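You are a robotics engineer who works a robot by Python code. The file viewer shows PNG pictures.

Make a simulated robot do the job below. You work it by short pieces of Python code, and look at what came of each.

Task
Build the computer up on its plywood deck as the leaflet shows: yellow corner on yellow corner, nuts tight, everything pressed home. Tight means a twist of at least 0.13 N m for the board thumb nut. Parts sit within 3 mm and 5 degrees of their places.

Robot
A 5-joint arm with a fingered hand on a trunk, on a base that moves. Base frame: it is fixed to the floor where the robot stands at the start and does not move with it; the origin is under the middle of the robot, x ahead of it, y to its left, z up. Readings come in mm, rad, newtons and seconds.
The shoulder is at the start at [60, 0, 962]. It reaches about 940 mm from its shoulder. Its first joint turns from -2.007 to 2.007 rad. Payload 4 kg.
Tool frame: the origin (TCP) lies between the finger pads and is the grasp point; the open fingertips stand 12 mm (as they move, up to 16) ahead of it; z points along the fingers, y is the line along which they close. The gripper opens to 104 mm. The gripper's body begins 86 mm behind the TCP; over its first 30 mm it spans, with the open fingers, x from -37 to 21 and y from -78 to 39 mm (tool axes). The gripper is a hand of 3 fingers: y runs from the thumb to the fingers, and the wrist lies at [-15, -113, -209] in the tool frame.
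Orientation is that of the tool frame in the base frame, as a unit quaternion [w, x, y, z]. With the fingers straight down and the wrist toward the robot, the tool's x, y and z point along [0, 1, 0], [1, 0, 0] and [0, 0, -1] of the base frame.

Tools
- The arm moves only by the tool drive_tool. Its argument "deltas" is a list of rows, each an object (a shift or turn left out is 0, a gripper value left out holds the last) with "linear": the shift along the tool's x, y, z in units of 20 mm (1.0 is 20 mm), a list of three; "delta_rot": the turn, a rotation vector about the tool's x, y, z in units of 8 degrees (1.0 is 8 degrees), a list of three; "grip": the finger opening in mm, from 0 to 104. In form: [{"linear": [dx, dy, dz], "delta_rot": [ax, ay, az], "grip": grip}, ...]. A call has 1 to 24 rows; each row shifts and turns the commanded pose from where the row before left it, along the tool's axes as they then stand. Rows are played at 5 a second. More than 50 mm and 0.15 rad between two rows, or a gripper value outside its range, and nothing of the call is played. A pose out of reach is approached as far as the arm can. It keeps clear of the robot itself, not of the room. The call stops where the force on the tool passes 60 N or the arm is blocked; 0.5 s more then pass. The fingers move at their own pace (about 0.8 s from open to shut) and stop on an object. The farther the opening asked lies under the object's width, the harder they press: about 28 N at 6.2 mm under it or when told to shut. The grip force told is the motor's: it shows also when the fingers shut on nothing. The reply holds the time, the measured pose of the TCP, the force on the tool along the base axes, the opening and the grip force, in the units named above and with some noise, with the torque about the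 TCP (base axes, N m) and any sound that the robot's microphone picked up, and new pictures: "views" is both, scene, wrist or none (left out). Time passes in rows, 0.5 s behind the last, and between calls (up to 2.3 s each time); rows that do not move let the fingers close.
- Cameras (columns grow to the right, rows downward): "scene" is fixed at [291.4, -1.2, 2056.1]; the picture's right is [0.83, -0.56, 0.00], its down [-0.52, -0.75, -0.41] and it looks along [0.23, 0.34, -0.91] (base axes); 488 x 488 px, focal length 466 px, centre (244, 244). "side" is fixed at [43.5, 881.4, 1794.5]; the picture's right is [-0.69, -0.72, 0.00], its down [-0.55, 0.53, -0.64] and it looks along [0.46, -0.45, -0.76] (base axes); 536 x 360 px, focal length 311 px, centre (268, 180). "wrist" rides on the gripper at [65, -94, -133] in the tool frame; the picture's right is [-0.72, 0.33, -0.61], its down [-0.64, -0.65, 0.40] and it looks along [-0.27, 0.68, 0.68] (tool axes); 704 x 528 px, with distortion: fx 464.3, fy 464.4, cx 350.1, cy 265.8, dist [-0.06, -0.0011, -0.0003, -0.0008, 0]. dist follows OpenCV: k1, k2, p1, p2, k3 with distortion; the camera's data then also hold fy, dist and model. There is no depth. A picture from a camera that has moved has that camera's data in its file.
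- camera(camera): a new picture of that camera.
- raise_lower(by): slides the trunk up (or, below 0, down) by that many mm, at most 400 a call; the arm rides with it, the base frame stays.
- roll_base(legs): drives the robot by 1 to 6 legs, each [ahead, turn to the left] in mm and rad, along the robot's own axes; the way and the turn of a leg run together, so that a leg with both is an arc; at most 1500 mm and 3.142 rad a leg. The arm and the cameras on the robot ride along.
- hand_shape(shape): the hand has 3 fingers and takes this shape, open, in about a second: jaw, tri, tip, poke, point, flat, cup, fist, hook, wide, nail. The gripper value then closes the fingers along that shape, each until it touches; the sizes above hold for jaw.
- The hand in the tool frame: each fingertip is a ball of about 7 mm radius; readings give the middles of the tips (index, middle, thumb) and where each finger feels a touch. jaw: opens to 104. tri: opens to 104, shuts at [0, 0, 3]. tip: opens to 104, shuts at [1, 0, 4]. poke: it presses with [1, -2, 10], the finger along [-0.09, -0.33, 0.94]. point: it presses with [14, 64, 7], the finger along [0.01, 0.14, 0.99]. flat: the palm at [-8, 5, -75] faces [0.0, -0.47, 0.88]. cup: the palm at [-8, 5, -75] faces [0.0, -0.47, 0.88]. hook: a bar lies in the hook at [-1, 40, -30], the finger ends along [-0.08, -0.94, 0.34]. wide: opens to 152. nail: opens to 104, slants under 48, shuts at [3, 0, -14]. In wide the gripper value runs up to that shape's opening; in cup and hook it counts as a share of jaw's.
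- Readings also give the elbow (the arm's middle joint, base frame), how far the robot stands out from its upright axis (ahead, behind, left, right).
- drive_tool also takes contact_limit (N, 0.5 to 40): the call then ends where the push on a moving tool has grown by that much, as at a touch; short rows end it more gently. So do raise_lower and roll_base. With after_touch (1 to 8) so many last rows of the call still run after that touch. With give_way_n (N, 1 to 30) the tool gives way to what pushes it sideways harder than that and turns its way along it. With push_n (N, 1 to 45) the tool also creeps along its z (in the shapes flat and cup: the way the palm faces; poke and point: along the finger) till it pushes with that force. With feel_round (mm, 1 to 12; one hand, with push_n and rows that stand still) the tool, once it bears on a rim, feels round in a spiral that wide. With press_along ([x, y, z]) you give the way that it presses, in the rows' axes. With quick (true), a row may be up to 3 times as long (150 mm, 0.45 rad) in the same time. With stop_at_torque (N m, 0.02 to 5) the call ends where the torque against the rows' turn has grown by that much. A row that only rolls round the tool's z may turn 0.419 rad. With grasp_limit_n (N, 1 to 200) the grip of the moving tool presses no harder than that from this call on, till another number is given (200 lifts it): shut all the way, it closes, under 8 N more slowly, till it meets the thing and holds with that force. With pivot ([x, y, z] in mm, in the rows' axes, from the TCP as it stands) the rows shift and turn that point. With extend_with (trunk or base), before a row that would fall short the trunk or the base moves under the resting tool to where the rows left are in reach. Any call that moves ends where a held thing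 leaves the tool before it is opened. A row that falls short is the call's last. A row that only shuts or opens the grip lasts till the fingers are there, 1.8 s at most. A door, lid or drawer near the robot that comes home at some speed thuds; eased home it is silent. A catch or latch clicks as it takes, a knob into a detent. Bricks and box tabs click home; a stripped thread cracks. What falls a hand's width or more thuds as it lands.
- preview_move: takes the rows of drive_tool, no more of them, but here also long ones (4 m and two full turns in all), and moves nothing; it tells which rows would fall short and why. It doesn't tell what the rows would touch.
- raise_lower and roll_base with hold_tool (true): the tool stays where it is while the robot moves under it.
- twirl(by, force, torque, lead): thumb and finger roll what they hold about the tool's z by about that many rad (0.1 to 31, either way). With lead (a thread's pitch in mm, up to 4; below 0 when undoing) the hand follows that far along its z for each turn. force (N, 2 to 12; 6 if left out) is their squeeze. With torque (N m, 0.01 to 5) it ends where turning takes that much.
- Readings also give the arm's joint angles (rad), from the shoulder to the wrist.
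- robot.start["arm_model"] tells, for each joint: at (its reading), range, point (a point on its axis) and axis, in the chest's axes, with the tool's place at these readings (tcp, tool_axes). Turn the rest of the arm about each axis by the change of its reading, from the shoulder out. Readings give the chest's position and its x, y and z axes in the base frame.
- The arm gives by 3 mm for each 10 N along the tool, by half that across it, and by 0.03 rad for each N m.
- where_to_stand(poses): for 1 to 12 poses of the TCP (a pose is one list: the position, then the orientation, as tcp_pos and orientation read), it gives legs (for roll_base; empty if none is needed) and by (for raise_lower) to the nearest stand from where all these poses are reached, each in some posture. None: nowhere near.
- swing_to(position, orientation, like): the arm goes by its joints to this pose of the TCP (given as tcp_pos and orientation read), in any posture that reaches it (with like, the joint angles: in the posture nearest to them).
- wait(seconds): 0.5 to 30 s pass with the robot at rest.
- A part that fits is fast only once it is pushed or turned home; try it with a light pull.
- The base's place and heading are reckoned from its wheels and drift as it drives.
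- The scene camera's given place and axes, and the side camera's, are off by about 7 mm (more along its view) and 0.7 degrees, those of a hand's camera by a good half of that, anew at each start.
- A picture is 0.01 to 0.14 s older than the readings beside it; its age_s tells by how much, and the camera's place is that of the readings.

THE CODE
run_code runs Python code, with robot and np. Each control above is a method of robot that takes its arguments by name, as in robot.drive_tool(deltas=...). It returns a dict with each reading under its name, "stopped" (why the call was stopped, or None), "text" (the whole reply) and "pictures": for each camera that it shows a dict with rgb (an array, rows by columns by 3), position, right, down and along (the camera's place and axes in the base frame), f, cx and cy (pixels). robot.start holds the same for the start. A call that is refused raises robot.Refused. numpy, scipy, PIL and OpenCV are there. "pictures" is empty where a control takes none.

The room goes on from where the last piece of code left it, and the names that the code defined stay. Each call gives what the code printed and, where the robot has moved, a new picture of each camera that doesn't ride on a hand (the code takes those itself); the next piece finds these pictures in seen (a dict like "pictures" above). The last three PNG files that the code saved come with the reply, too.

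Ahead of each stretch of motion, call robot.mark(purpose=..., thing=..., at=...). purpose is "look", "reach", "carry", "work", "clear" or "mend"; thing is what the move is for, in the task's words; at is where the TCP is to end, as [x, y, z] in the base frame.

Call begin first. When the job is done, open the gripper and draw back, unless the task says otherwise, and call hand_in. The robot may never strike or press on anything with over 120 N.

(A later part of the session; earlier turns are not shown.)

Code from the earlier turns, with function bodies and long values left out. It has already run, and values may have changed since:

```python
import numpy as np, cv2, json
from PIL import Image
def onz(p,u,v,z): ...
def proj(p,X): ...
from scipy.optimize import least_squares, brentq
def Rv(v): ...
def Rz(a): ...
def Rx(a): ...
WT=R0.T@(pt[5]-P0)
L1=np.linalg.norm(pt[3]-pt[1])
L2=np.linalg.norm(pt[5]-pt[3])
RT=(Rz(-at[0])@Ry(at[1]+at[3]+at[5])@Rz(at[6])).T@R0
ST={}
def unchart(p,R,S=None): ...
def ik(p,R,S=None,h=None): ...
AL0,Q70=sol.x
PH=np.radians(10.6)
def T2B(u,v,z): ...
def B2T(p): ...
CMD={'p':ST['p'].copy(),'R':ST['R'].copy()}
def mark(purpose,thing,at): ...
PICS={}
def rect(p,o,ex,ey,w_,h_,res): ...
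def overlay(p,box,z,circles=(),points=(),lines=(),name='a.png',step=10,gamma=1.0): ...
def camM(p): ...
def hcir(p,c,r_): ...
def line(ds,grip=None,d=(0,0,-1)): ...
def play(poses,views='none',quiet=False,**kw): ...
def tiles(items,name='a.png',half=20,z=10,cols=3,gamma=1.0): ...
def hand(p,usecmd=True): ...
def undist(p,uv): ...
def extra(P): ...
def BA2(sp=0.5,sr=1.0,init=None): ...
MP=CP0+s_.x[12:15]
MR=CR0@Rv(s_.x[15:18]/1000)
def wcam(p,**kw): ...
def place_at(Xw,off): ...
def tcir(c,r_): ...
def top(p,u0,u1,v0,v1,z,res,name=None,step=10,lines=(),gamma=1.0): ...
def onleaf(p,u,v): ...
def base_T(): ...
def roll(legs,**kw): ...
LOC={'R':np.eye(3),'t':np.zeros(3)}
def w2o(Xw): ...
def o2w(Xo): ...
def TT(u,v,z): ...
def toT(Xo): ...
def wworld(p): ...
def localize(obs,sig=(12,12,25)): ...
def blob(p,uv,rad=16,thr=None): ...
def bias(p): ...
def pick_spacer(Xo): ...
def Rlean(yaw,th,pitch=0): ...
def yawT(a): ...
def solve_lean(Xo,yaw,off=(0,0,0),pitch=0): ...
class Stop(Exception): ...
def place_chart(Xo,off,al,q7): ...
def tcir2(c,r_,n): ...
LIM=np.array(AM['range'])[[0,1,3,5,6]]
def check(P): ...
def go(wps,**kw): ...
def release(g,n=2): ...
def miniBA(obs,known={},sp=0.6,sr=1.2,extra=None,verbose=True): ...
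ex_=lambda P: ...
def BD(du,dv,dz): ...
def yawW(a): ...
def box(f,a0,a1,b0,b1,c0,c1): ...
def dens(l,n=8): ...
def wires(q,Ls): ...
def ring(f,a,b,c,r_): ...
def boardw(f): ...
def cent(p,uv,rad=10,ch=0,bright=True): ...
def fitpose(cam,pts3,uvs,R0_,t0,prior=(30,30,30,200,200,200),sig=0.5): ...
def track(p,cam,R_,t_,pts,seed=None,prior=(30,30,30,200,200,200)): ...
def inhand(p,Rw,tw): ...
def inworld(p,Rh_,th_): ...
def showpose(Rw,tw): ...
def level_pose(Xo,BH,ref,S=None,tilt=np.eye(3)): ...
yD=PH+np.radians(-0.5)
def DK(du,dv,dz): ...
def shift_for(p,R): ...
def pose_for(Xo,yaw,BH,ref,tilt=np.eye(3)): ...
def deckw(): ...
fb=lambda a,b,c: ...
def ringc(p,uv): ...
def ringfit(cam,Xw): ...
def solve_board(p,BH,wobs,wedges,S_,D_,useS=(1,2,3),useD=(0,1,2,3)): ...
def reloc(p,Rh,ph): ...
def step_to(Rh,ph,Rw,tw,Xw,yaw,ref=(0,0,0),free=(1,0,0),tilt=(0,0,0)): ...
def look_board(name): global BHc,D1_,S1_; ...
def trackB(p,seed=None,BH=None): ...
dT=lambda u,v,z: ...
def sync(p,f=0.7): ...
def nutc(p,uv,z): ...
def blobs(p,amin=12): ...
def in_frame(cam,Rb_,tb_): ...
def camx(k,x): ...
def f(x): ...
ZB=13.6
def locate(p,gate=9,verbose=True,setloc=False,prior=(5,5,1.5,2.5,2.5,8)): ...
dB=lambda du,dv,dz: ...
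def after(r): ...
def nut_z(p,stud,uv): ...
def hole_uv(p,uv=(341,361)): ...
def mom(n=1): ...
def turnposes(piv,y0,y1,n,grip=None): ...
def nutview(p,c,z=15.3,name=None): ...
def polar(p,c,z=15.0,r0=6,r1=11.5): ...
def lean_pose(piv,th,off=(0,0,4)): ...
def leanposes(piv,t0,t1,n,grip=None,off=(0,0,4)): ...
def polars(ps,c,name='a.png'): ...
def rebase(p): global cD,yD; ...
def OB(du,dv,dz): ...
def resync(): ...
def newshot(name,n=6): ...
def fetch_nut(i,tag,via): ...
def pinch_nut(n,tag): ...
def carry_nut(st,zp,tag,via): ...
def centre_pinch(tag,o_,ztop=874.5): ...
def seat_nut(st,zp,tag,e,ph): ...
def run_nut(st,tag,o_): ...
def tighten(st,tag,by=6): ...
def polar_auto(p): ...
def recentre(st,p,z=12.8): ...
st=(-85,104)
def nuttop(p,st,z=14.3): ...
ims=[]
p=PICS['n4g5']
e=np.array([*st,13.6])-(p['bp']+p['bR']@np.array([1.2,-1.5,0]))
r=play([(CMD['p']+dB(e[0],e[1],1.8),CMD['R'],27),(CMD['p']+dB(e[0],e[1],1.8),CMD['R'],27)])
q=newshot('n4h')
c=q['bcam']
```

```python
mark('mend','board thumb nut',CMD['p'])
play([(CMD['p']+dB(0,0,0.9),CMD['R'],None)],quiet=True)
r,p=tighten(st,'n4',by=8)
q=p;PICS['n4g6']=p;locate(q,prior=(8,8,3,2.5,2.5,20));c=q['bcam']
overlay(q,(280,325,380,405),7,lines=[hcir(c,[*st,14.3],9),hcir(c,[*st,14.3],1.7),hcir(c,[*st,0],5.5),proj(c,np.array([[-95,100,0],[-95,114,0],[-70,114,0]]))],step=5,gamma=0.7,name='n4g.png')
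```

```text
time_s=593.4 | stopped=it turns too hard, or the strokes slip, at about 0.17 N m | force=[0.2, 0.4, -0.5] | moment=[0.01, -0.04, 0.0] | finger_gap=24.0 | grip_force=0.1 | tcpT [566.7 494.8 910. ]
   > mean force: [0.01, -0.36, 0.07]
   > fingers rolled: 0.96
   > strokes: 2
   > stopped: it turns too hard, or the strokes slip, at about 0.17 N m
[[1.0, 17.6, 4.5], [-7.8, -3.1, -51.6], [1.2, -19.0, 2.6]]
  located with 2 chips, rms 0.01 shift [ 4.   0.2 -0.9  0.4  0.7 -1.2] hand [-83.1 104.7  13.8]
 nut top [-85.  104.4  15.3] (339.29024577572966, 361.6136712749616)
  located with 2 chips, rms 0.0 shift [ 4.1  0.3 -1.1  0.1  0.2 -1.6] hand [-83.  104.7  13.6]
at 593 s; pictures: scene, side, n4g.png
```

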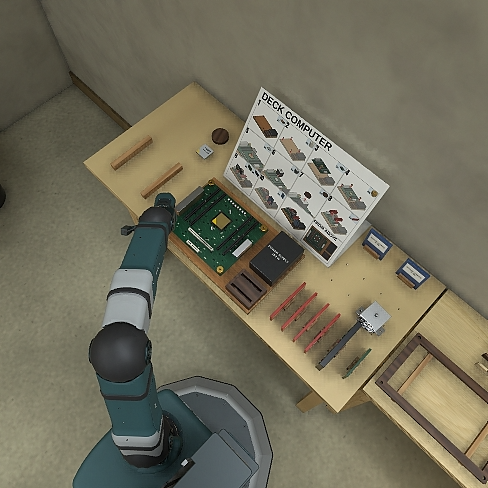

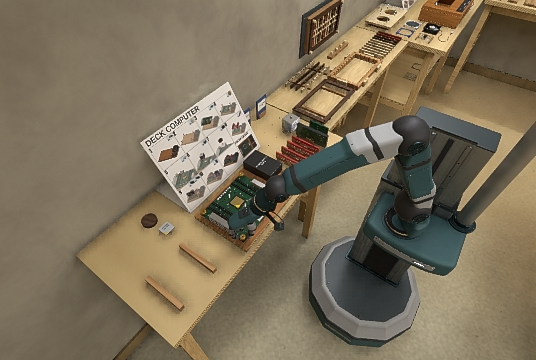

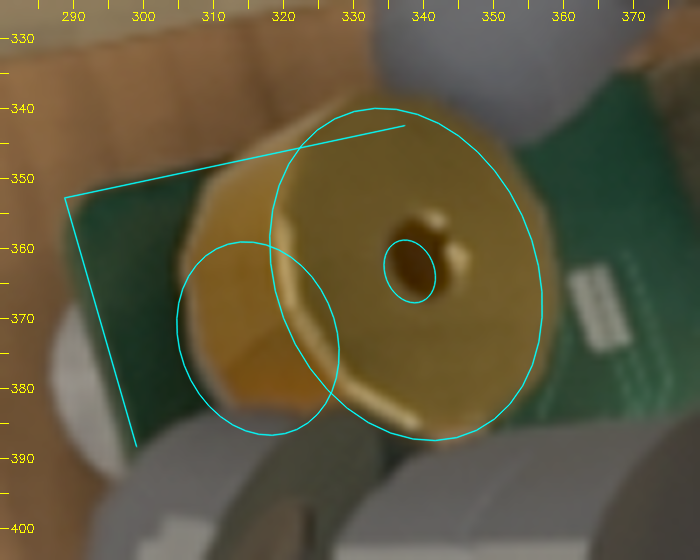

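```python
print(np.degrees(AL0),RT,WT,L1,L2,LIM)
for th in range(-60,61,10):
    R=Rlean(0,np.radians(th));a=(R@RT.T)[:,2];w=R@WT
    print(th,'arm heading rel. closing line',round(np.degrees(np.arctan2(a[1],a[0])),1),'al',round(np.degrees(np.arccos(a[2])),1),'wrist',np.round(w))
ims=[]
for k in ['sp1a','sp2a','sBLa','sFLa','n2c','n2a','n3c','n4c','nFRa']:
    q=wworld(PICS[k]);print(k,np.round(proj(q,T2B(806,605,876))),np.round(proj(q,DK(22,0,ZB))),np.round(B2T(q['position'])))
```

```text
143.00131065096255 [[ 0.  -0.8  0.6]
 [ 1.   0.   0. ]
 [-0.   0.6  0.8]] [ -15.1 -113.5 -209.2] 341.38355262080216 356.5882499466296 [[-2.   2. ]
 [-0.3  2.7]
 [ 0.   2.6]
 [-2.   2. ]
 [-3.   3. ]]
-60 arm heading rel. closing line -49.0 al 113.5 wrist [-113.  174.  118.]
-50 arm heading rel. closing line -45.5 al 120.9 wrist [-113.  151.  146.]
-40 arm heading rel. closing line -40.5 al 127.7 wrist [-113.  123.  170.]
-30 arm heading rel. closing line -33.6 al 133.8 wrist [-113.   92.  189.]
-20 arm heading rel. closing line -24.4 al 138.6 wrist [-113.   57.  202.]
-10 arm heading rel. closing line -13.0 al 141.9 wrist [-113.   21.  209.]
0 arm heading rel. closing line -0.0 al 143.0 wrist [-113.  -15.  209.]
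10 arm heading rel. closing line 13.0 al 141.9 wrist [-113.  -51.  203.]
20 arm heading rel. closing line 24.4 al 138.6 wrist [-113.  -86.  191.]
30 arm heading rel. closing line 33.6 al 133.8 wrist [-113. -118.  174.]
40 arm heading rel. closing line 40.5 al 127.7 wrist [-113. -146.  151.]
50 arm heading rel. closing line 45.5 al 120.9 wrist [-113. -170.  123.]
60 arm heading rel. closing line 49.0 al 113.5 wrist [-113. -189.   92.]
sp1a [346. 511.] [  328. -1197.] [ 669.  670. 1074.]
sp2a [305. 196.] [771. 528.] [ 594.  548. 1047.]
sBLa [253. 174.] [305. 742.] [ 625.  517. 1072.]
sFLa [282. 131.] [554. 306.] [ 476.  486. 1082.]
n2c [290. 171.] [278. 761.] [ 622.  499. 1061.]
n2a [-9397. -3792.] [-598.  184.] [ 754.   31. 1061.]
n3c [  21. -137.] [-20. 250.] [ 628.  325. 1061.]
n4c [474. 201.] [514. 527.] [ 452.  480. 1060.]
nFRa [268. -60.] [310. 155.] [ 457.  314. 1072.]
at 593 s; pictures: none, as the robot has not moved
```

```python
ims=[overlay(PICS[k],(u-55,v-55,u+55,v+55),6,name=None,gamma=0.8) for k,u,v in [('sp2a',305,196),('n2c',290,171),('sp1a',346,470)]]
Image.fromarray(np.hstack(ims)).save('a.png')
overlay(PICS['nFRa'],(200,70,420,240),6,name='b.png',gamma=0.7)
print([ (k,np.round(proj(wworld(PICS[k]),T2B(806,605,876)))) for k in PICS if k[:2] in('sp','sB','st','io','ti')])
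```

```text
[('sp3a', array([-157., -189.])), ('sp3b', array([-134., -227.])), ('sp3c', array([ 69., -48.])), ('sp3d', array([230., 126.])), ('sp3e', array([223., 117.])), ('sBRa', array([ 67., -92.])), ('sBRb', array([  81., -124.])), ('sBRc', array([  93., -171.])), ('sp4a', array([83329., 68794.])), ('st1', array([536., 443.])), ('sp1a', array([346., 511.])), ('sp1b', array([449., 503.])), ('sBLa', array([253., 174.])), ('sBLb', array([263., 158.])), ('sBLc', array([291., 130.])), ('tipopen', array([284., 139.])), ('sp2a', array([305., 196.])), ('sp2b', array([342., 172.])), ('sp2c', array([343., 172.])), ('sp4b', array([776., 367.])), ('sp4c', array([988., 449.])), ('sp4d', array([987., 449.])), ('io1', array([117., 866.])), ('io2', array([203., 929.])), ('io3', array([205., 927.])), ('io4', array([175., 922.])), ('io5', array([134., 899.])), ('io6', array([ 40., 854.])), ('io7', array([ 40., 820.])), ('io8', array([227., 555.])), ('io9', array([352., 351.])), ('io10', array([370., 343.])), ('io11', array([383., 350.])), ('io12', array([380., 348.])), ('io13', array([388., 350.])), ('io14', array([386., 349.])), ('io15', array([386., 352.])), ('io16', array([392., 353.]))]
at 593 s; pictures: a.png, b.png
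```

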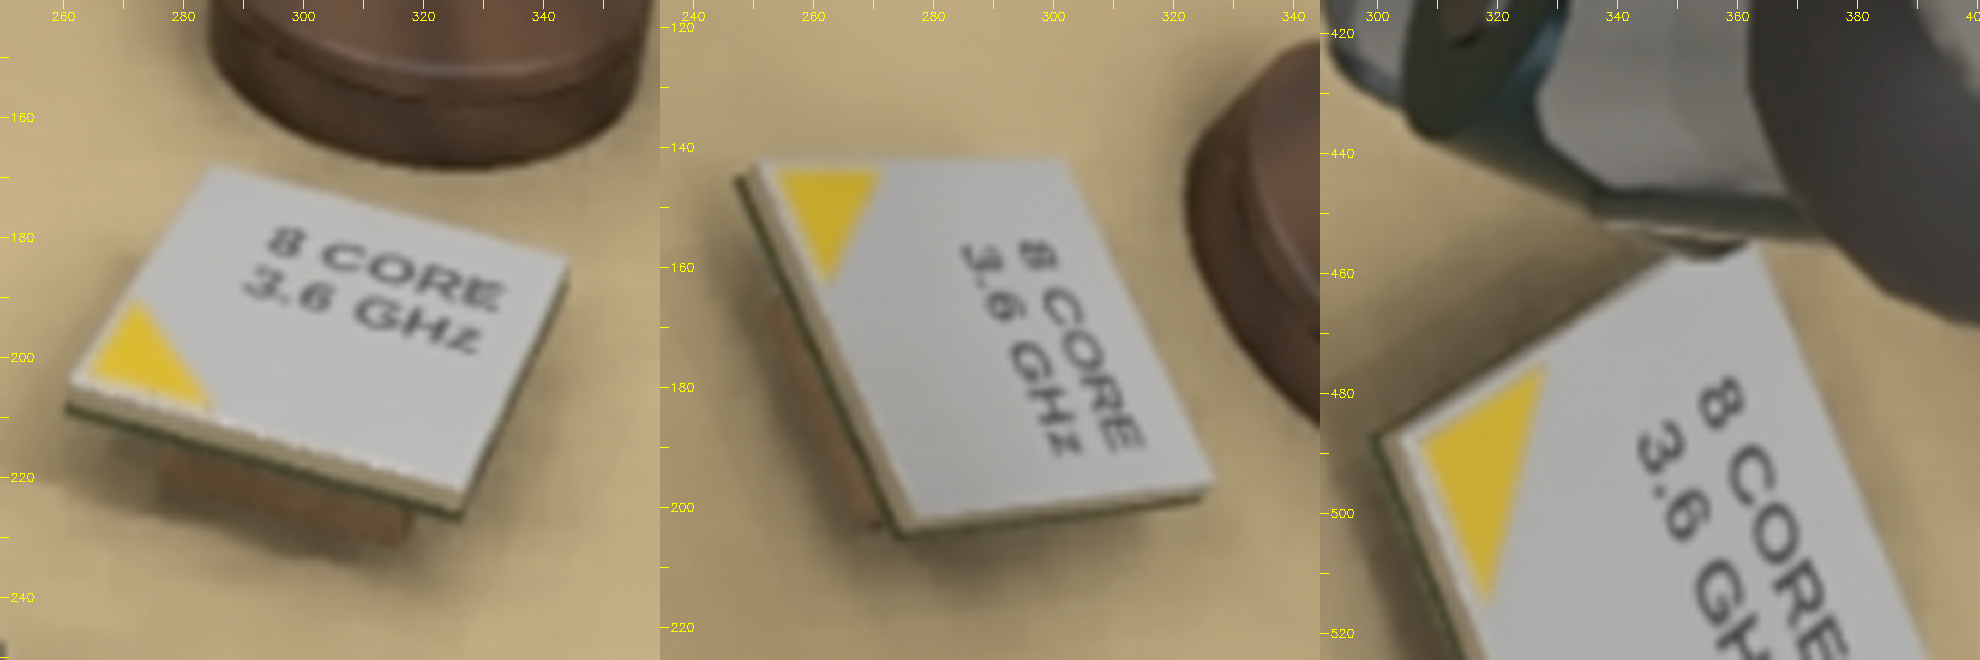

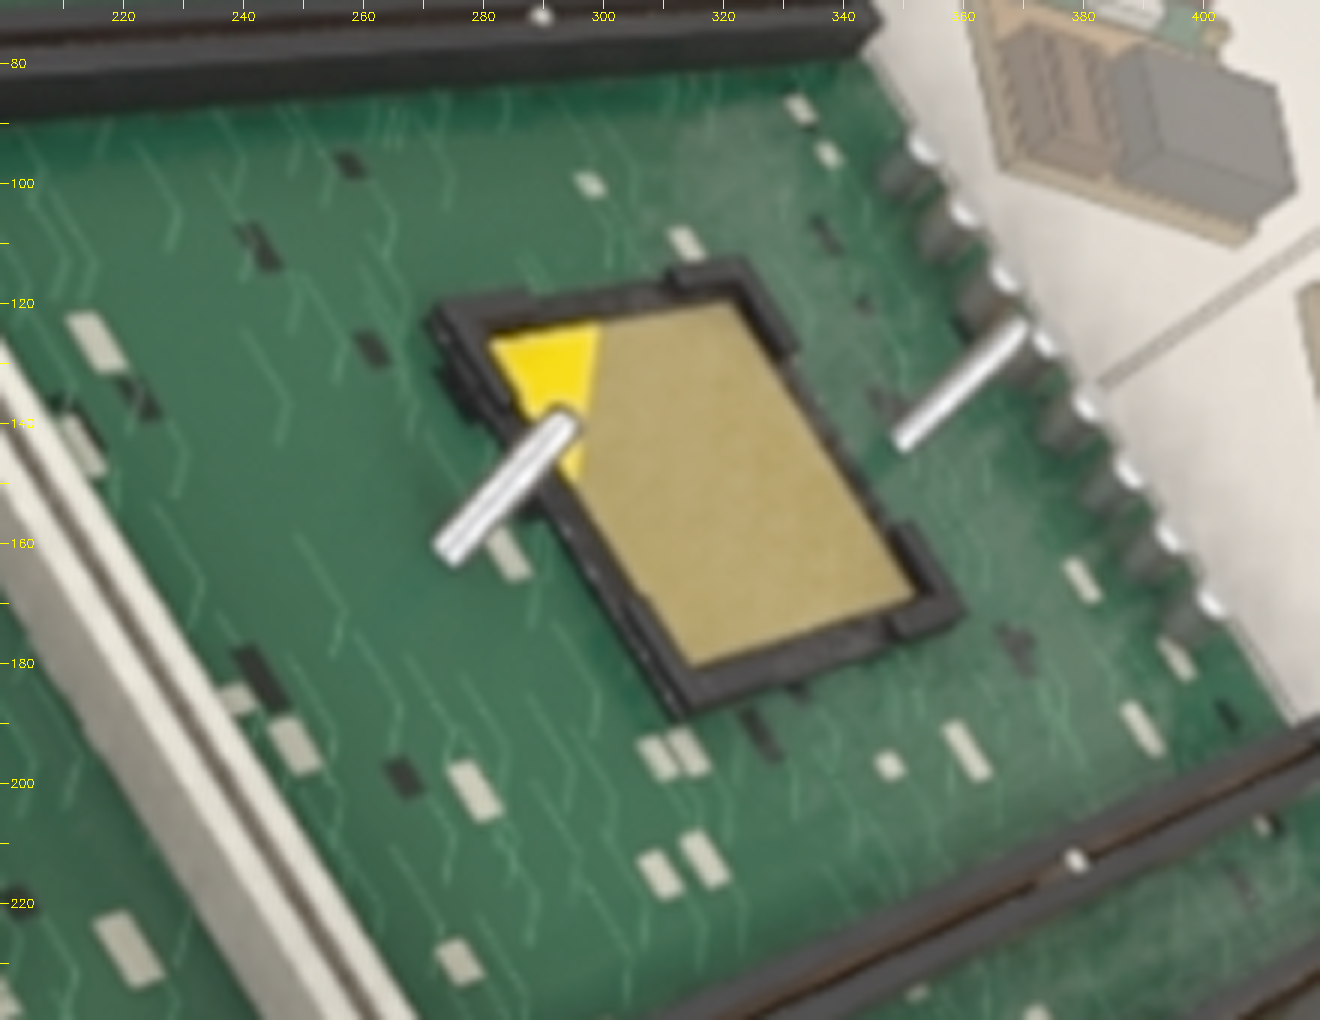

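```python
qa,qb,qc=[wworld(PICS[k]) for k in('sp2a','n2c','sp1a')]
def cpu_pts(x):
    u,v,z,a,w1,w2,t=x[:7];o={}
    for nm,s1,s2 in[('FL',-1,1),('BL',1,1),('BR',1,-1),('FR',-1,-1)]:
        for lv,dz in(('t',0),('b',-t)):
            d=Rz(a/100)@[s1*w1/2,s2*w2/2,0];o[nm+lv]=T2B(u+d[0],v+d[1],z+dz)
    return o
oa={'FLt':(260.7,203.3),'BLt':(284.5,167.2),'BRt':(344.2,183.3),'FRt':(326.3,222.3),'FLb':(260.2,209.2),'FRb':(326,227.3)}
ob={'FLt':(251,142),'BLt':(301.7,141.7),'BRt':(327.2,196.2),'FRt':(277.3,202),'FLb':(247,145.3),'FRb':(274.7,205.7)}
def f(x):
    o=cpu_pts(x);return np.r_[np.hstack([proj(qa,o[k]+[x[7],x[8],0])-uv for k,uv in oa.items()]+[proj(qb,o[k])-uv for k,uv in ob.items()])/0.4,x[7:9]/3]
s=least_squares(f,[806,605,876,0,40,40,4,0,0]);print(np.round(s.x,2),np.round(s.fun,1),np.sqrt(np.diag(np.linalg.inv(s.jac.T@s.jac))).round(2))
q=PICS['nFRa'];locate(q);c=q['bcam']
for nm,uv in dict(padFL=(280.8,126.3),padBL=(320.5,119.3),padBR=(352,168.5),padFR=(314.8,180.5)).items(): print(nm,[np.round(onz(c,*uv,z)[:2],1) for z in(1,2,3)])
for nm,uv in dict(wallBL=(323,112),wallBR=(360.5,170.5),wallFL=(272.5,120),wallBLend=(332.5,127),wallBLend2=(310.5,114.5)).items(): print(nm,[np.round(onz(c,*uv,z)[:2],1) for z in(3,4,5)])
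print('base FR',onz(c,312.5,189.5,0),'base FL',onz(c,269.5,124,0))
```

```text
[804.8 604.9 877.8  -0.8  38.8  39.1   3.9   1.    1.1] [-0.9  0.9 -0.5  0.7  0.8  0.5  0.7 -1.   0.3 -0.5 -0.3 -0.5 -1.  -0.5  0.2  0.1  0.7 -0.2  0.7 -0.   1.1  1.2 -1.6 -0.6  0.3  0.4] [7.2 4.2 7.2 0.3 1.6 1.6 0.3 2.1 1.3]
  located with 31 chips, rms 0.05 shift [-6.3 -3.9  0.  -0.1  0.1 10.4] hand [ -85.5 -103.1   42.2]
padFL [array([ 5. , 19.8]), array([ 3.8, 19.2]), array([ 2.6, 18.6])]
padBL [array([42.2, 19.9]), array([40.8, 19.4]), array([39.4, 18.8])]
padBR [array([ 42.5, -18.4]), array([ 41.2, -18.7]), array([ 39.8, -19.1])]
padFR [array([  5. , -18.5]), array([  3.8, -18.8]), array([  2.7, -19.2])]
wallBL [array([46.1, 23.7]), array([44.7, 23.1]), array([43.3, 22.5])]
wallBR [array([ 46.5, -22.1]), array([ 45.1, -22.4]), array([ 43.7, -22.7])]
wallFL [array([-0.6, 23.5]), array([-1.8, 22.9]), array([-2.9, 22.3])]
wallBLend [array([46.1, 11.9]), array([44.6, 11.4]), array([43.2, 10.8])]
wallBLend2 [array([33.1, 23.3]), array([31.8, 22.7]), array([30.5, 22.1])]
base FR [  0.2 -22.9   0. ] base FL [-1.3 23.   0. ]
at 593 s; pictures: none, as the robot has not moved
```

```python
print('shoulder',toT(ST['S']),'base',toT(ST['c']),np.degrees(ST['h']-yawT(0)),ST['r']['stands out'])
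for yw in(74,76,78,80):
    try:
        p_,R_,al,q7,th=solve_lean(TT(806,605,877),yawT(yw),(0.5,0,3.7));j=ik(p_,R_)
        p2=OB(22,0,9)-R_@np.array([0.5,0,3.7])
        print(yw,'lean',round(np.degrees(th),1),None if j is None else np.round(j,2),'cam',toT(p_+R_@MP),'roll',round(shift_for(p2,R_),1))
    except Exception as ex: print(yw,ex)
```

```text
shoulder [162.8 101.9 962.9] base [163.2  41.9 962.9] 90.38950755593494 [492.0, 286.0, 326.0, 450.0]
74 lean -31.7 [ 0.9  1.   0.7  0.5 -0.8 -0. ] cam [655.5 549.5 960.6] roll -104.7
76 lean -34.2 [ 0.9  1.   0.8  0.5 -0.8 -0. ] cam [654.  545.2 954.7] roll -104.2
78 lean -37.0 [ 0.9  1.   0.9  0.4 -0.9 -0. ] cam [652.7 540.6 948.2] roll -103.7
80 lean -40.0 [ 0.9  1.   0.9  0.3 -0.9 -0. ] cam [651.5 535.9 940.9] roll -103.2
at 593 s; pictures: none, as the robot has not moved
```

```python
rebase(PICS['n4g5'])
OFFC=np.array([0.5,0,3.7])
p_,R_,al,q7,th=solve_lean(TT(806,605,877),yawT(76),OFFC)
mark('clear','board thumb nut',CMD['p']+[0,0,30]);resync();release(28,1)
mark('reach','CPU',p_);t0=toT(CMD['p'])
go([(TT(t0[0],t0[1],938),AL0,0),(TT(630,530,965),AL0+0.25*(al-AL0),0.25*q7),(TT(740,582,950),AL0+0.85*(al-AL0),0.85*q7),(p_+dT(-12,-2,32),al,q7)],step=45,grip=54)
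p=newshot('cpu1');print(' bias',bias(p),ST['r']['fingertips']);q=wworld(p)
o=cpu_pts([805.5,605,876,0,39.3,39.3,4])
overlay(p,(0,0,704,528),1.6,lines=[proj(q,np.array([o[k+'t'] for k in('FL','BL','BR','FR','FL')]))],step=50)
```

```text
deck centre [648.  391.  881.5] yaw 0.64
time_s=596.6 | stopped=None | force=[0.5, 0.9, -0.5] | moment=[0.01, 0.03, 0.01] | finger_gap=52.8 | grip_force=0.0 | tcpT [797.5 602.5 911.9]
   off cmd [ 0.7  0.7 -0.4] [0.001, -0.002, 0.0]
 bias [ 0.6  0.2 -1.2] [[-0.3, 34.0, 3.7], [-8.7, -2.8, -46.9], [0.7, -34.7, 2.7]]
at 597 s; pictures: scene, side, a.png
```

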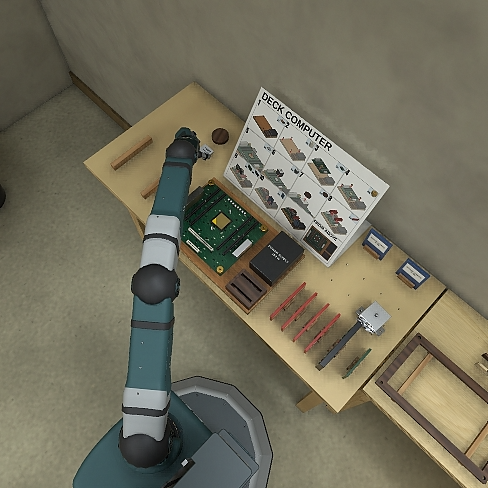

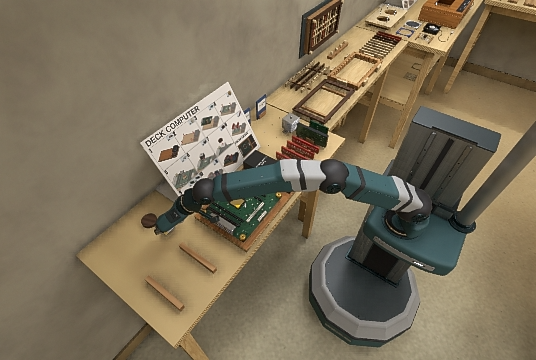

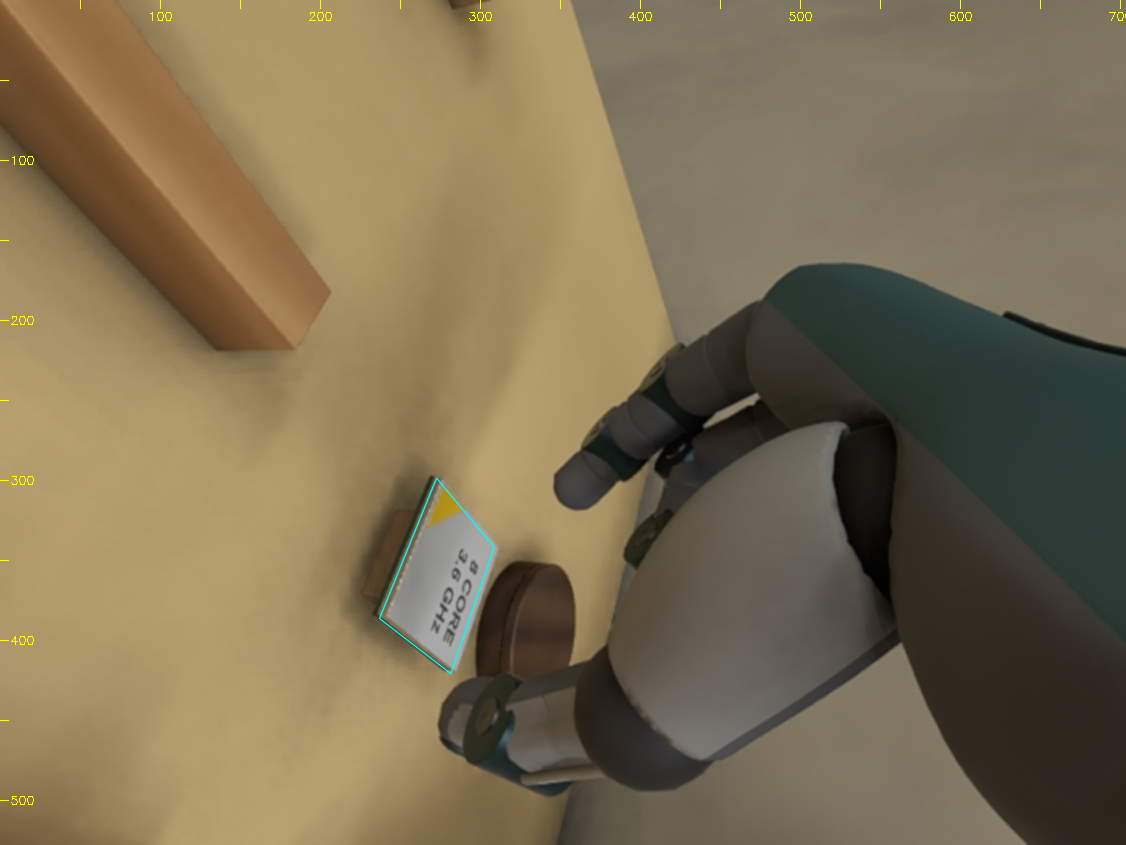

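```python
overlay(p,(220,290,320,430),8,step=5,gamma=0.8)
```

```text
at 597 s; pictures: a.png
```

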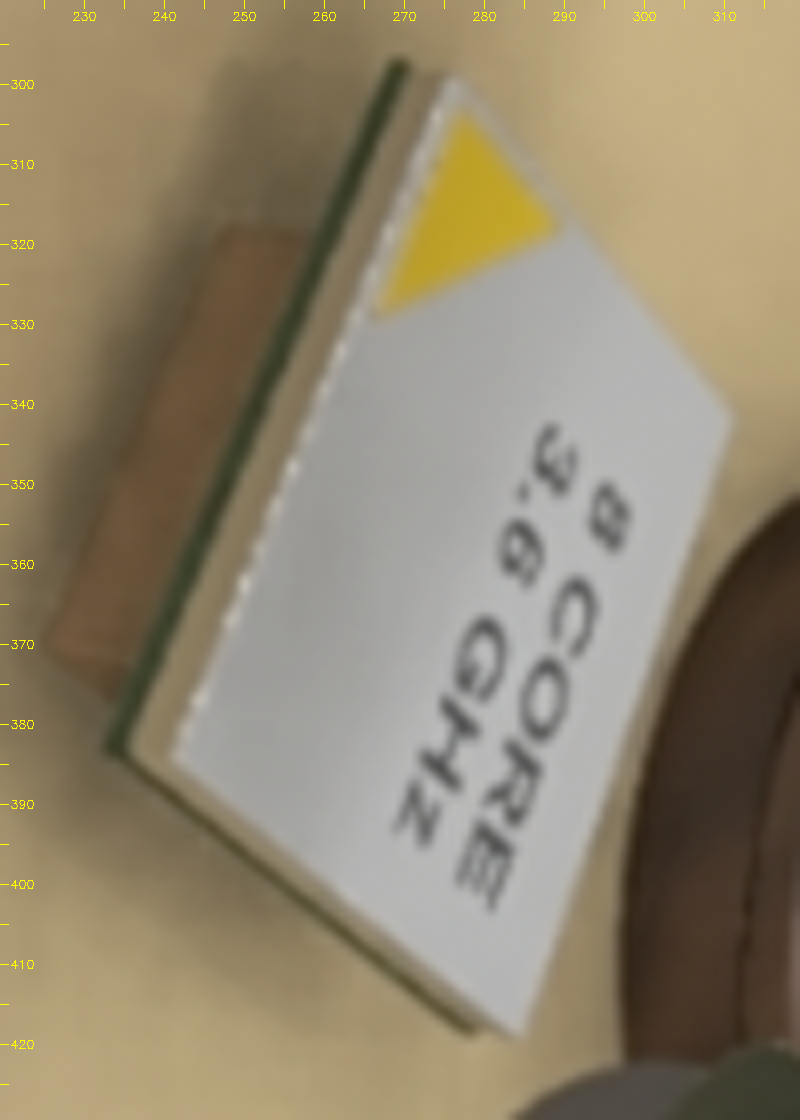

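```python
q=wworld(PICS['cpu1'])
oc={'FLt':(275.7,298.3),'BLt':(311.3,341.7),'BRt':(284.7,419.3),'FRt':(240.6,384.8),'FLb':(268.2,296.5),'FRb':(232.2,383.8),'BRb':(277.8,419)}
def cpu2(x):
    u,v,z,a,w1,w2,t=x[:7];o={}
    for nm,s1,s2 in[('FL',-1,1),('BL',1,1),('BR',1,-1),('FR',-1,-1)]:
        for lv,dz,w_ in(('t',0,w1),('b',-t,w2)):
            d=Rz(a/100)@[s1*w_/2,s2*w_/2,0];o[nm+lv]=T2B(u+d[0],v+d[1],z+dz)
    return o
print('pedestal',B2T(onz(q,247.3,318,860)),B2T(onz(q,225,371,860)))
def f(x):
    o=cpu2(x);return np.r_[np.hstack([proj(qa,o[k]+[x[7],x[8],0])-uv for k,uv in oa.items()]+[proj(qb,o[k]+[x[9],x[10],0])-uv for k,uv in ob.items()]+[proj(q,o[k])-uv for k,uv in oc.items()])/0.4,x[7:9]/3,x[9:11]/1]
s=least_squares(f,[806,605,876,0,39,40,4,0,0,0,0]);print(np.round(s.x,2),np.round(s.fun,1),np.sqrt(np.diag(np.linalg.inv(s.jac.T@s.jac))).round(2))
for w2 in (39,40,41):
    s=least_squares(lambda x:np.r_[np.hstack([proj(q,cpu2(x)[k])-uv for k,uv in oc.items()])/0.4,(x[5]-w2)*100],[806,605,876,0,39,40,4]);print(np.round(s.x,2),s.cost)
```

```text
pedestal [795.3 619.1 860. ] [795.5 593.7 860. ]
[805.5 605.5 877.5  -0.5  38.9  39.5   3.7   0.8   0.6  -0.2  -0.5] [-0.1  1.3 -0.2  0.9  0.1  0.1  0.4 -1.3 -0.6 -0.4  0.4 -0.3 -0.7  0.3  0.3  0.4  0.7 -0.9  1.  -0.4  0.2  0.4 -1.4 -0.   0.6 -0.4 -0.5 -1.  -0.9  0.7  0.5
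 -0.1  0.9  0.4  0.2  0.1 -1.1  0.3  0.3  0.2 -0.2 -0.5] [1.5 0.6 1.  0.2 0.3 0.3 0.1 0.2 0.3 0.5 0.2]
[803.4 604.7 878.9  -0.3  38.3  39.    3.6] 2.437170162224231
[807.5 606.3 876.2  -0.3  39.3  40.    3.7] 2.4371701623188318
[811.6 607.9 873.4  -0.3  40.3  41.    3.8] 2.4371701622739614
at 597 s; pictures: none, as the robot has not moved
```

```python
CPU3={k:B2T(v) for k,v in cpu2([0,0,0,0,39.3,40,3.7]).items()}
OFFC=np.array([0.4,-0.4,3.5]);sync(p,1.0)
p_,R_,al,q7,th=solve_lean(TT(807.5,606.3,876.4),yawT(76),OFFC);print(np.degrees(th))
go([(p_+[0,0,10],al,q7),(p_,al,q7)],step=14,grip=54)
p=newshot('cpu2');print(' bias',bias(p),ST['r']['fingertips']);q=wworld(p)
o=cpu2([807.5,606.3,876.2,-0.3,39.3,40,3.7])
overlay(p,(270,280,400,450),6,lines=[proj(q,np.array([o[k+'t'] for k in('FL','BL','BR','FR','FL')]))],step=5,gamma=0.8)
```

```text
-34.18926563084162
time_s=597.6 | stopped=None | force=[0.1, -0.3, 0.1] | moment=[0.01, -0.01, 0.03] | finger_gap=52.8 | grip_force=0.1 | tcpT [812.2 606.4 880.7]
   off cmd [1.6 1.2 1.2] [-0.002, -0.002, 0.003]
 bias [1.5 0.6 0.2] [[-0.3, 34.0, 3.7], [-8.7, -2.8, -46.9], [0.7, -34.7, 2.7]]
at 598 s; pictures: scene, side, a.png
```

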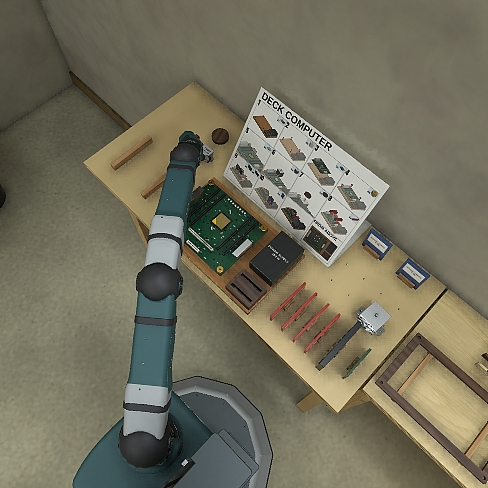

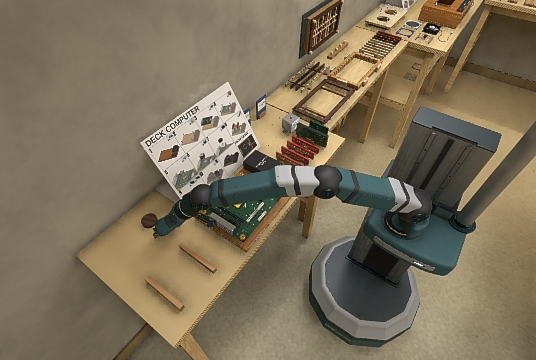

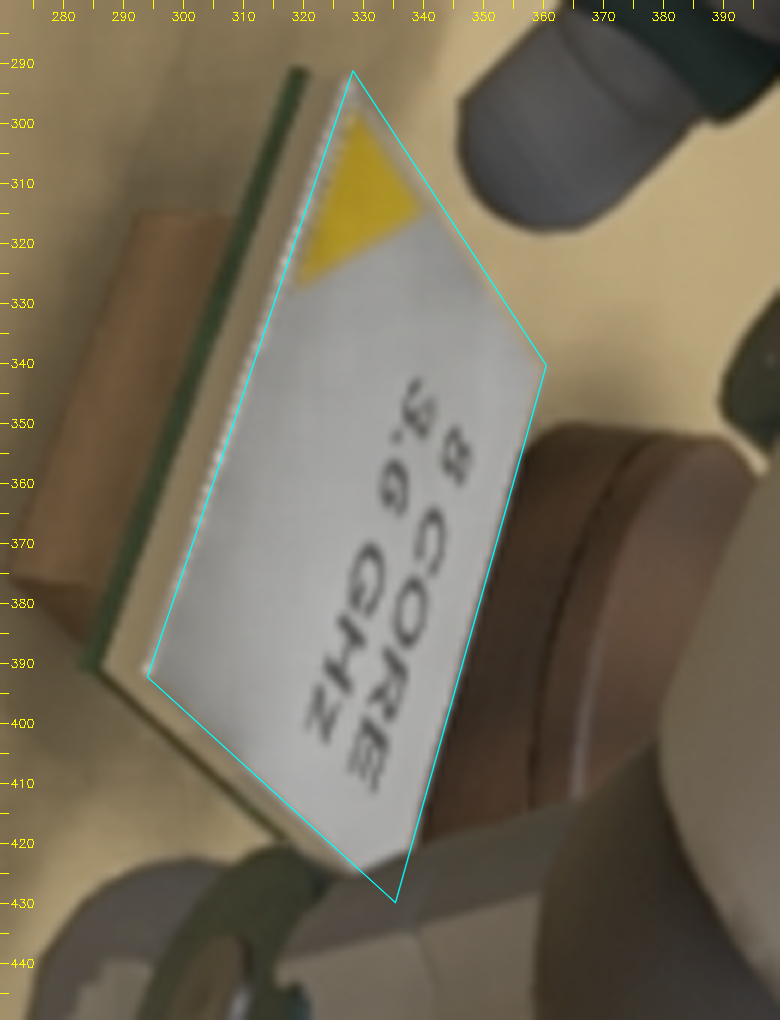

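```python
def handW(p):
    q=wworld(p);Rh=camM(q)@MR.T;return q['position']-Rh@MP,Rh
oc2={'FLt':(327.3,292.3),'BLt':(359.7,340.5),'FRt':(293.5,392),'FLb':(318,290.3),'FRb':(283,391)}
s=least_squares(lambda x:np.r_[np.hstack([proj(q,cpu2([*x,39.3,40,3.7])[k])-uv for k,uv in oc2.items()])/0.4],[807,606,876,0]);print(np.round(s.x,2),np.round(s.fun,1))
ph,Rh=handW(p);mid=B2T(ph+Rh@OFFC);print('tips mid',mid,'error',mid-s.x[:3])
for k in(0,2): print(B2T(ph+Rh@np.array(ST['r']['fingertips'][k]))-s.x[:3])
```

```text
[809.1 606.9 874.9  -0.1] [-0.2 -0.4 -0.9 -0.1 -0.3  0.2  1.   0.1  0.2  0.2]
tips mid [808.6 606.5 876.5] error [-0.5 -0.4  1.6]
[ 8.4 32.8  1.8]
[ -9.5 -33.5   2.1]
at 598 s; pictures: none, as the robot has not moved
```

```python
p1=CMD['p']-[0,0,1.0]
r=play([(p1,CMD['R'],47)]+[(p1,CMD['R'],0)]*4,grasp_limit_n=5);print(r['fingertips'])
p=newshot('cpu3');q=wworld(p)
overlay(p,(270,280,400,450),6,lines=[proj(q,np.array([o[k+'t'] for k in('FL','BL','BR','FR','FL')]))],step=5,gamma=0.8)
```

```text
time_s=599.4 | stopped=None | force=[-0.5, 0.4, 0.6] | moment=[-0.01, 0.02, -0.02] | finger_gap=36.7 | grip_force=4.9 | tcpT [812.  605.7 879.7]
   > mean force: [0.13, -0.08, -0.17]
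   > touch: [[-1.2, 20.9, 4.6], -, [0.7, -20.9, 3.4]]
   off cmd [1.5 0.4 1.2] [-0.002, -0.002, 0.003]
[[-0.2, 24.5, 4.3], [-9.5, -3.9, -54.0], [-0.2, -26.4, 3.5]]
at 599 s; pictures: scene, side, a.png
```

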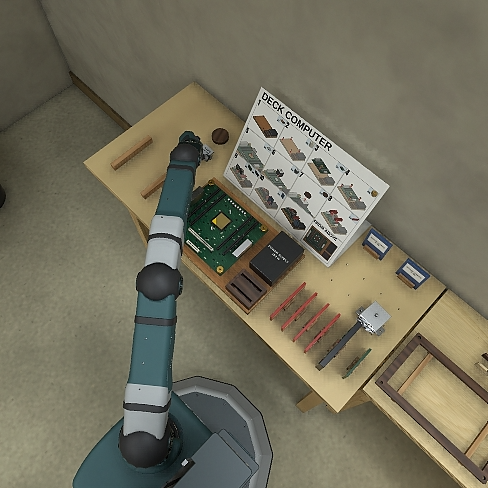

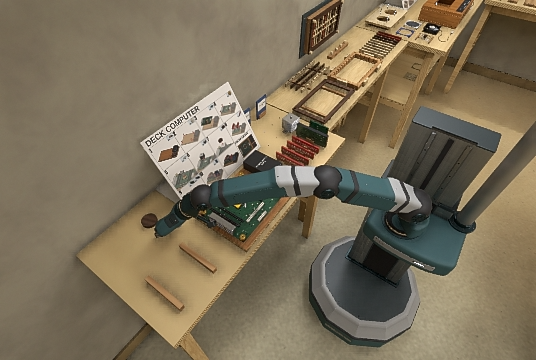

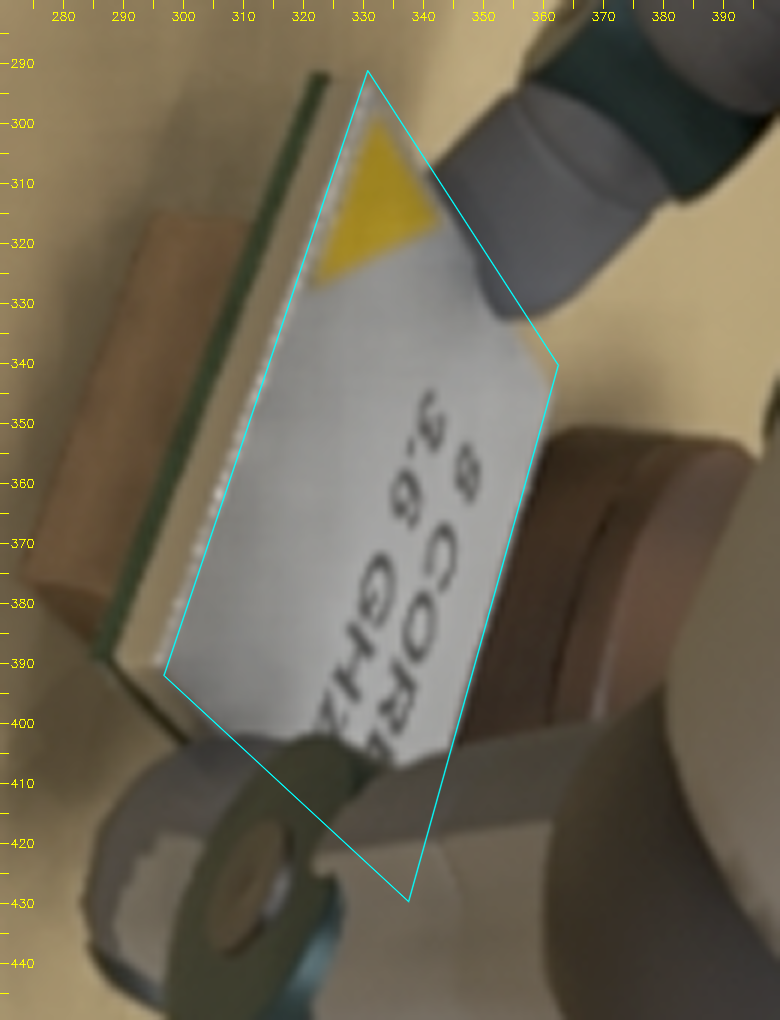

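```python
mark('carry','CPU',OB(22,0,9));t0=toT(CMD['p']);al,q7,_,_=unchart(CMD['p'],CMD['R'])
go([(TT(t0[0],t0[1],893),al,q7),(TT(t0[0]-8,t0[1]-3,912),al,q7)],step=12)
p=newshot('cpu4');print(ST['r']['fingertips'])
overlay(p,(270,280,400,450),6,step=5,gamma=0.8)
```

```text
time_s=600.8 | stopped=None | force=[0.3, -0.7, -1.4] | moment=[0.0, 0.01, -0.01] | finger_gap=36.7 | grip_force=5.1 | tcpT [801.4 602.7 914.4]
   > touch: [[0.6, 19.9, 5.0], -, [2.4, -21.2, 2.4]]
   off cmd [-0.9 -0.1  2.4] [0.002, -0.003, 0.001]
[[-0.2, 24.5, 4.3], [-9.0, -2.7, -57.2], [-0.2, -26.4, 3.5]]
at 601 s; pictures: scene, side, a.png
```

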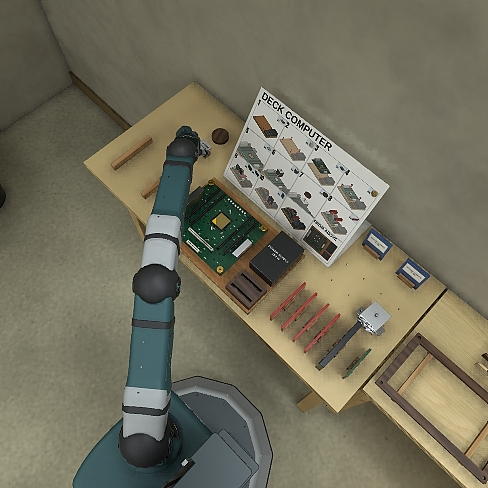

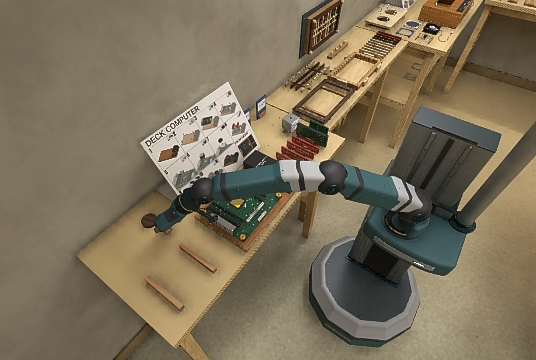

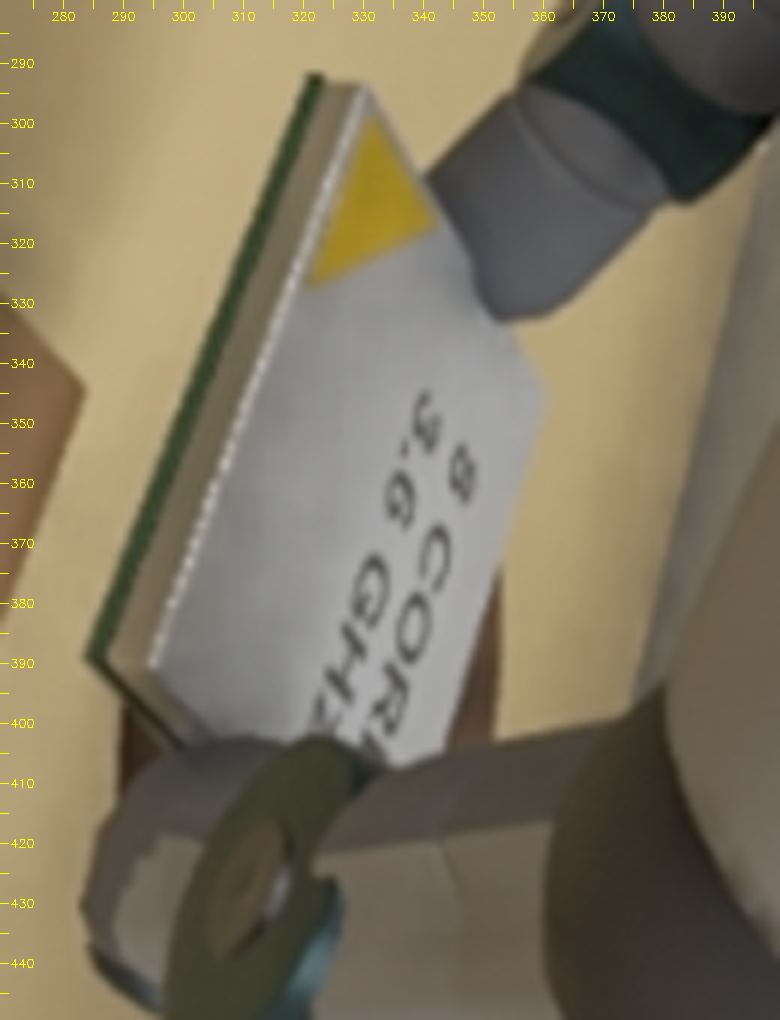

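```python
from scipy.ndimage import map_coordinates
def edgefit(cam,segs,R,t,prior=(3,3,3,60,60,60),rs=(4,2,1.3),n=12,name=None,bx=None,z=6,gamma=0.8,extra=None,verbose=True):
    "segs: (a,b[,weights rgb]) in the thing's frame; fits R,t (cam's frame) to the picture's edges"
    im=cv2.GaussianBlur(cam['rgb'].astype(np.float32),(0,0),0.6);x=np.zeros(6)
    P=[];D=[];Wt=[]
    for s in segs:
        a,b=np.array(s[0],float),np.array(s[1],float);k=np.linspace(0,1,n);P.append(a+k[:,None]*(b-a));D.append(np.tile((b-a)/np.linalg.norm(b-a),(n,1)));Wt.append(np.tile(s[2] if len(s)>2 else (0,0,0),(n,1)))
    P=np.vstack(P);D=np.vstack(D);Wt=np.vstack(Wt).astype(float)
    pr=lambda x,Y:proj(cam,Y@(Rv(x[3:]/1000)@R).T+t+x[:3])
    for r_ in rs:
        uv=pr(x,P);tg=pr(x,P+0.5*D)-uv;tg/=np.linalg.norm(tg,axis=1)[:,None];nr=np.c_[-tg[:,1],tg[:,0]]
        s_=np.arange(-r_-0.5,r_+0.51,0.1);prof=0
        for a in(-1,0,1):
            Q=uv[:,None]+a*tg[:,None]+s_[None,:,None]*nr[:,None];prof=prof+np.stack([map_coordinates(im[...,c],[Q[...,1],Q[...,0]],order=3,mode='nearest') for c in range(3)],-1)/3
        g=prof[:,10:]-prof[:,:-10];sc=np.where(np.abs(Wt).sum(1)[:,None]>0,np.abs((g*Wt[:,None]).sum(2)),np.linalg.norm(g,axis=2))
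        j=sc.argmax(1);off=s_[5:-5][j];ok=(j>0)&(j<sc.shape[1]-1)&(sc.max(1)>3)&(uv[:,0]>3)&(uv[:,0]<700)&(uv[:,1]>3)&(uv[:,1]<524);E=uv+off[:,None]*nr
        f=lambda x:np.r_[(((pr(x,P)-E)*nr).sum(1))[ok]/0.35,x/np.array(prior),[] if extra is None else extra(Rv(x[3:]/1000)@R,t+x[:3])]
        s=least_squares(f,x,loss='cauchy');x=s.x
    res=(((pr(x,P)-E)*nr).sum(1));
    if verbose: print('  edgefit',int(ok.sum()),'of',len(ok),'med',np.round([np.median(res[i*n:(i+1)*n]) for i in range(len(segs))],1),'shift',x,'sd',np.round(np.sqrt(np.diag(np.linalg.inv(s.jac.T@s.jac))),1))
    if name:
        uv=pr(x,P);bx=bx or (int(max(0,uv[:,0].min()-15)),int(max(0,uv[:,1].min()-15)),int(min(704,uv[:,0].max()+15)),int(min(528,uv[:,1].max()+15)))
        overlay(cam,bx,z,lines=[uv[i*n:(i+1)*n] for i in range(len(segs))],circles=[(e_,0.3) for e_ in E[ok]],name=name,gamma=gamma)
    return Rv(x[3:]/1000)@R,t+x[:3]
a_,b_=19.65,20
CPUE=[((-a_,-17,0),(-a_,17,0)),((-b_,-18,-3.7),(-b_,18,-3.7)),((a_,-10,0),(a_,17,0),(0,0,1)),((-18,a_,0),(-9,a_,0),(0,0,1)),((12,a_,0),(18,a_,0),(0,0,1)),((-19,-b_,-3.7),(-12,-b_,-3.7))]
q=wworld(p);ph,Rh=handW(p)
pts=[(-a_,a_,0),(a_,a_,0),(-a_,-a_,0),(-b_,b_,-3.7),(-b_,-b_,-3.7)];uvs=[(330.3,293.3),(361,344.7),(294.3,390.7),(320.5,291),(283.2,389.3)]
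Rw,tw,res=fitpose(q,pts,uvs,Rz(PH),ph+Rh@OFFC,prior=(1,1,1,60,60,60));showpose(Rw,tw);print(np.round(res,1),Rh.T@(tw-ph))
Rw,tw=edgefit(q,CPUE,Rw,tw,prior=(1,1,1,60,60,60),rs=(1.5,1),name='a.png');showpose(Rw,tw);print(Rh.T@(tw-ph))
```

```text
centre [799.2 603.  908.9] rot about u,v,z deg [0.29, -0.31, -2.57]
[-0.4 -0.4 -0.   0.1 -0.4 -0.1  0.6  0.1  0.4  0.3] [ 0.6 -0.7  4.2]
  edgefit 66 of 72 med [-0.   0.   0.  -0.2  0.  -0. ] shift [ 0.4  0.2 -0.2  2.1 -8.  -1.6] sd [0.5 0.3 0.3 2.9 2.4 3.2]
  centre [799.6 603.1 908.7] rot about u,v,z deg [0.34, -0.78, -2.66]
[ 0.4 -0.5  4.6]
at 601 s; pictures: a.png
```

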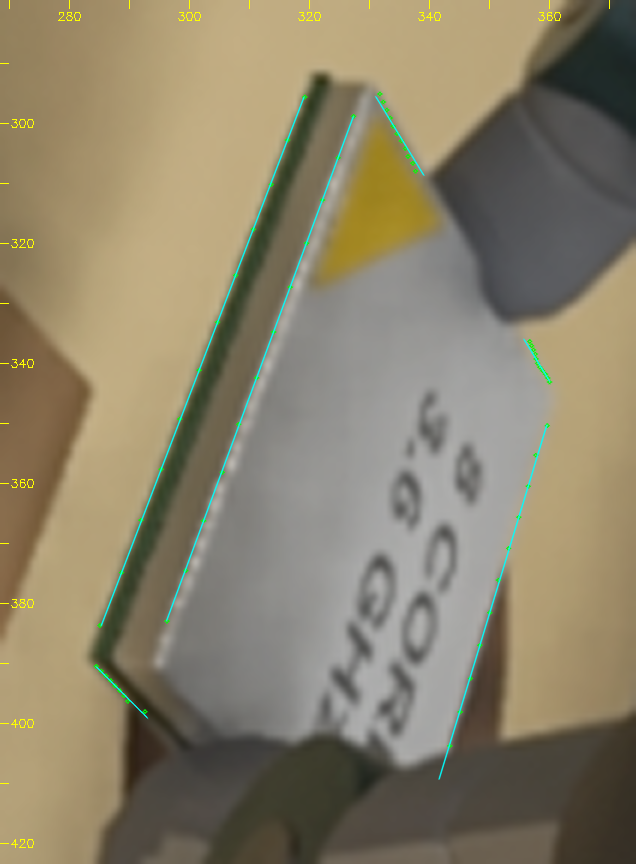

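```python
HR,Ht=Rh.T@Rw,Rh.T@(tw-ph)
def hand_for(Rt,Xt,HR,Ht):
    R=Rt@HR.T;return Xt-R@Ht,R
pS,RS=hand_for(LOC['R']@Rz(yD),OB(22,0,6),HR,Ht);s_=shift_for(pS,RS);hd=Rz(ST['h'])@[1,0,0.]
al1,q1,off,psi=unchart(pS,RS,ST['S']+s_*hd);print(s_,al1,q1,off,al,q7,toT(pS))
pre=pS+[0,0,52]-s_*hd;print(toT(pre))
go([(TT(760,585,945),al,q7),(pre,al1,q1)],step=35)
r=roll([(s_,0)])
p=newshot('cpu5');print(r['finger_gap'],r['grip_force']);ph_,Rh_=locate(p,gate=14)
overlay(p,(0,0,704,528),1.6,step=50,lines=wires(p['bcam'],box(lambda a,b,c:np.array([a,b,c],float),-1,45,-23,23,0,4)))
```

```text
-158.26998178784402 2.3038726700789876 -0.8397927165226604 4.819215753907413e-12 2.292433611586675 -0.8457428208441753 [667.9 392.2 905.1]
[666.9 550.4 957.1]
time_s=602.4 | stopped=None | force=[0.0, 0.2, 0.2] | moment=[0.02, -0.03, 0.02] | finger_gap=36.4 | grip_force=4.7 | tcpT [671.5 551.3 959.1]
   > touch: [[-0.3, 20.0, 5.2], -, [2.3, -20.9, 3.2]]
   off cmd [0.2 1.7 2. ] [-0.001, -0.004, -0.002]
time_s=603.8 | stopped=None | force=[0.4, 0.1, -0.6] | moment=[-0.01, -0.01, 0.0] | finger_gap=36.4 | grip_force=5.0 | tcpT [673.5 387.4 958.9]
   > touch: [[0.2, 20.1, 4.9], -, [2.2, -21.3, 2.2]]
   base [ 164.4 -119.9   90. ] shoulder [164.4 -59.9 960.8] odo [183.7, -90.0, 1.756] stands [561.0, 286.0, 326.0, 527.0] off cmd [1.8 2.5 3.9] [-0.001, -0.0, 0.0]
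36.4 5.0
  located with 24 chips, rms 0.18 shift [-2.1  1.9  0.3  1.2  0.6  1.8] hand [19.7 -1.2 63. ]
at 604 s; pictures: scene, side, a.png
```

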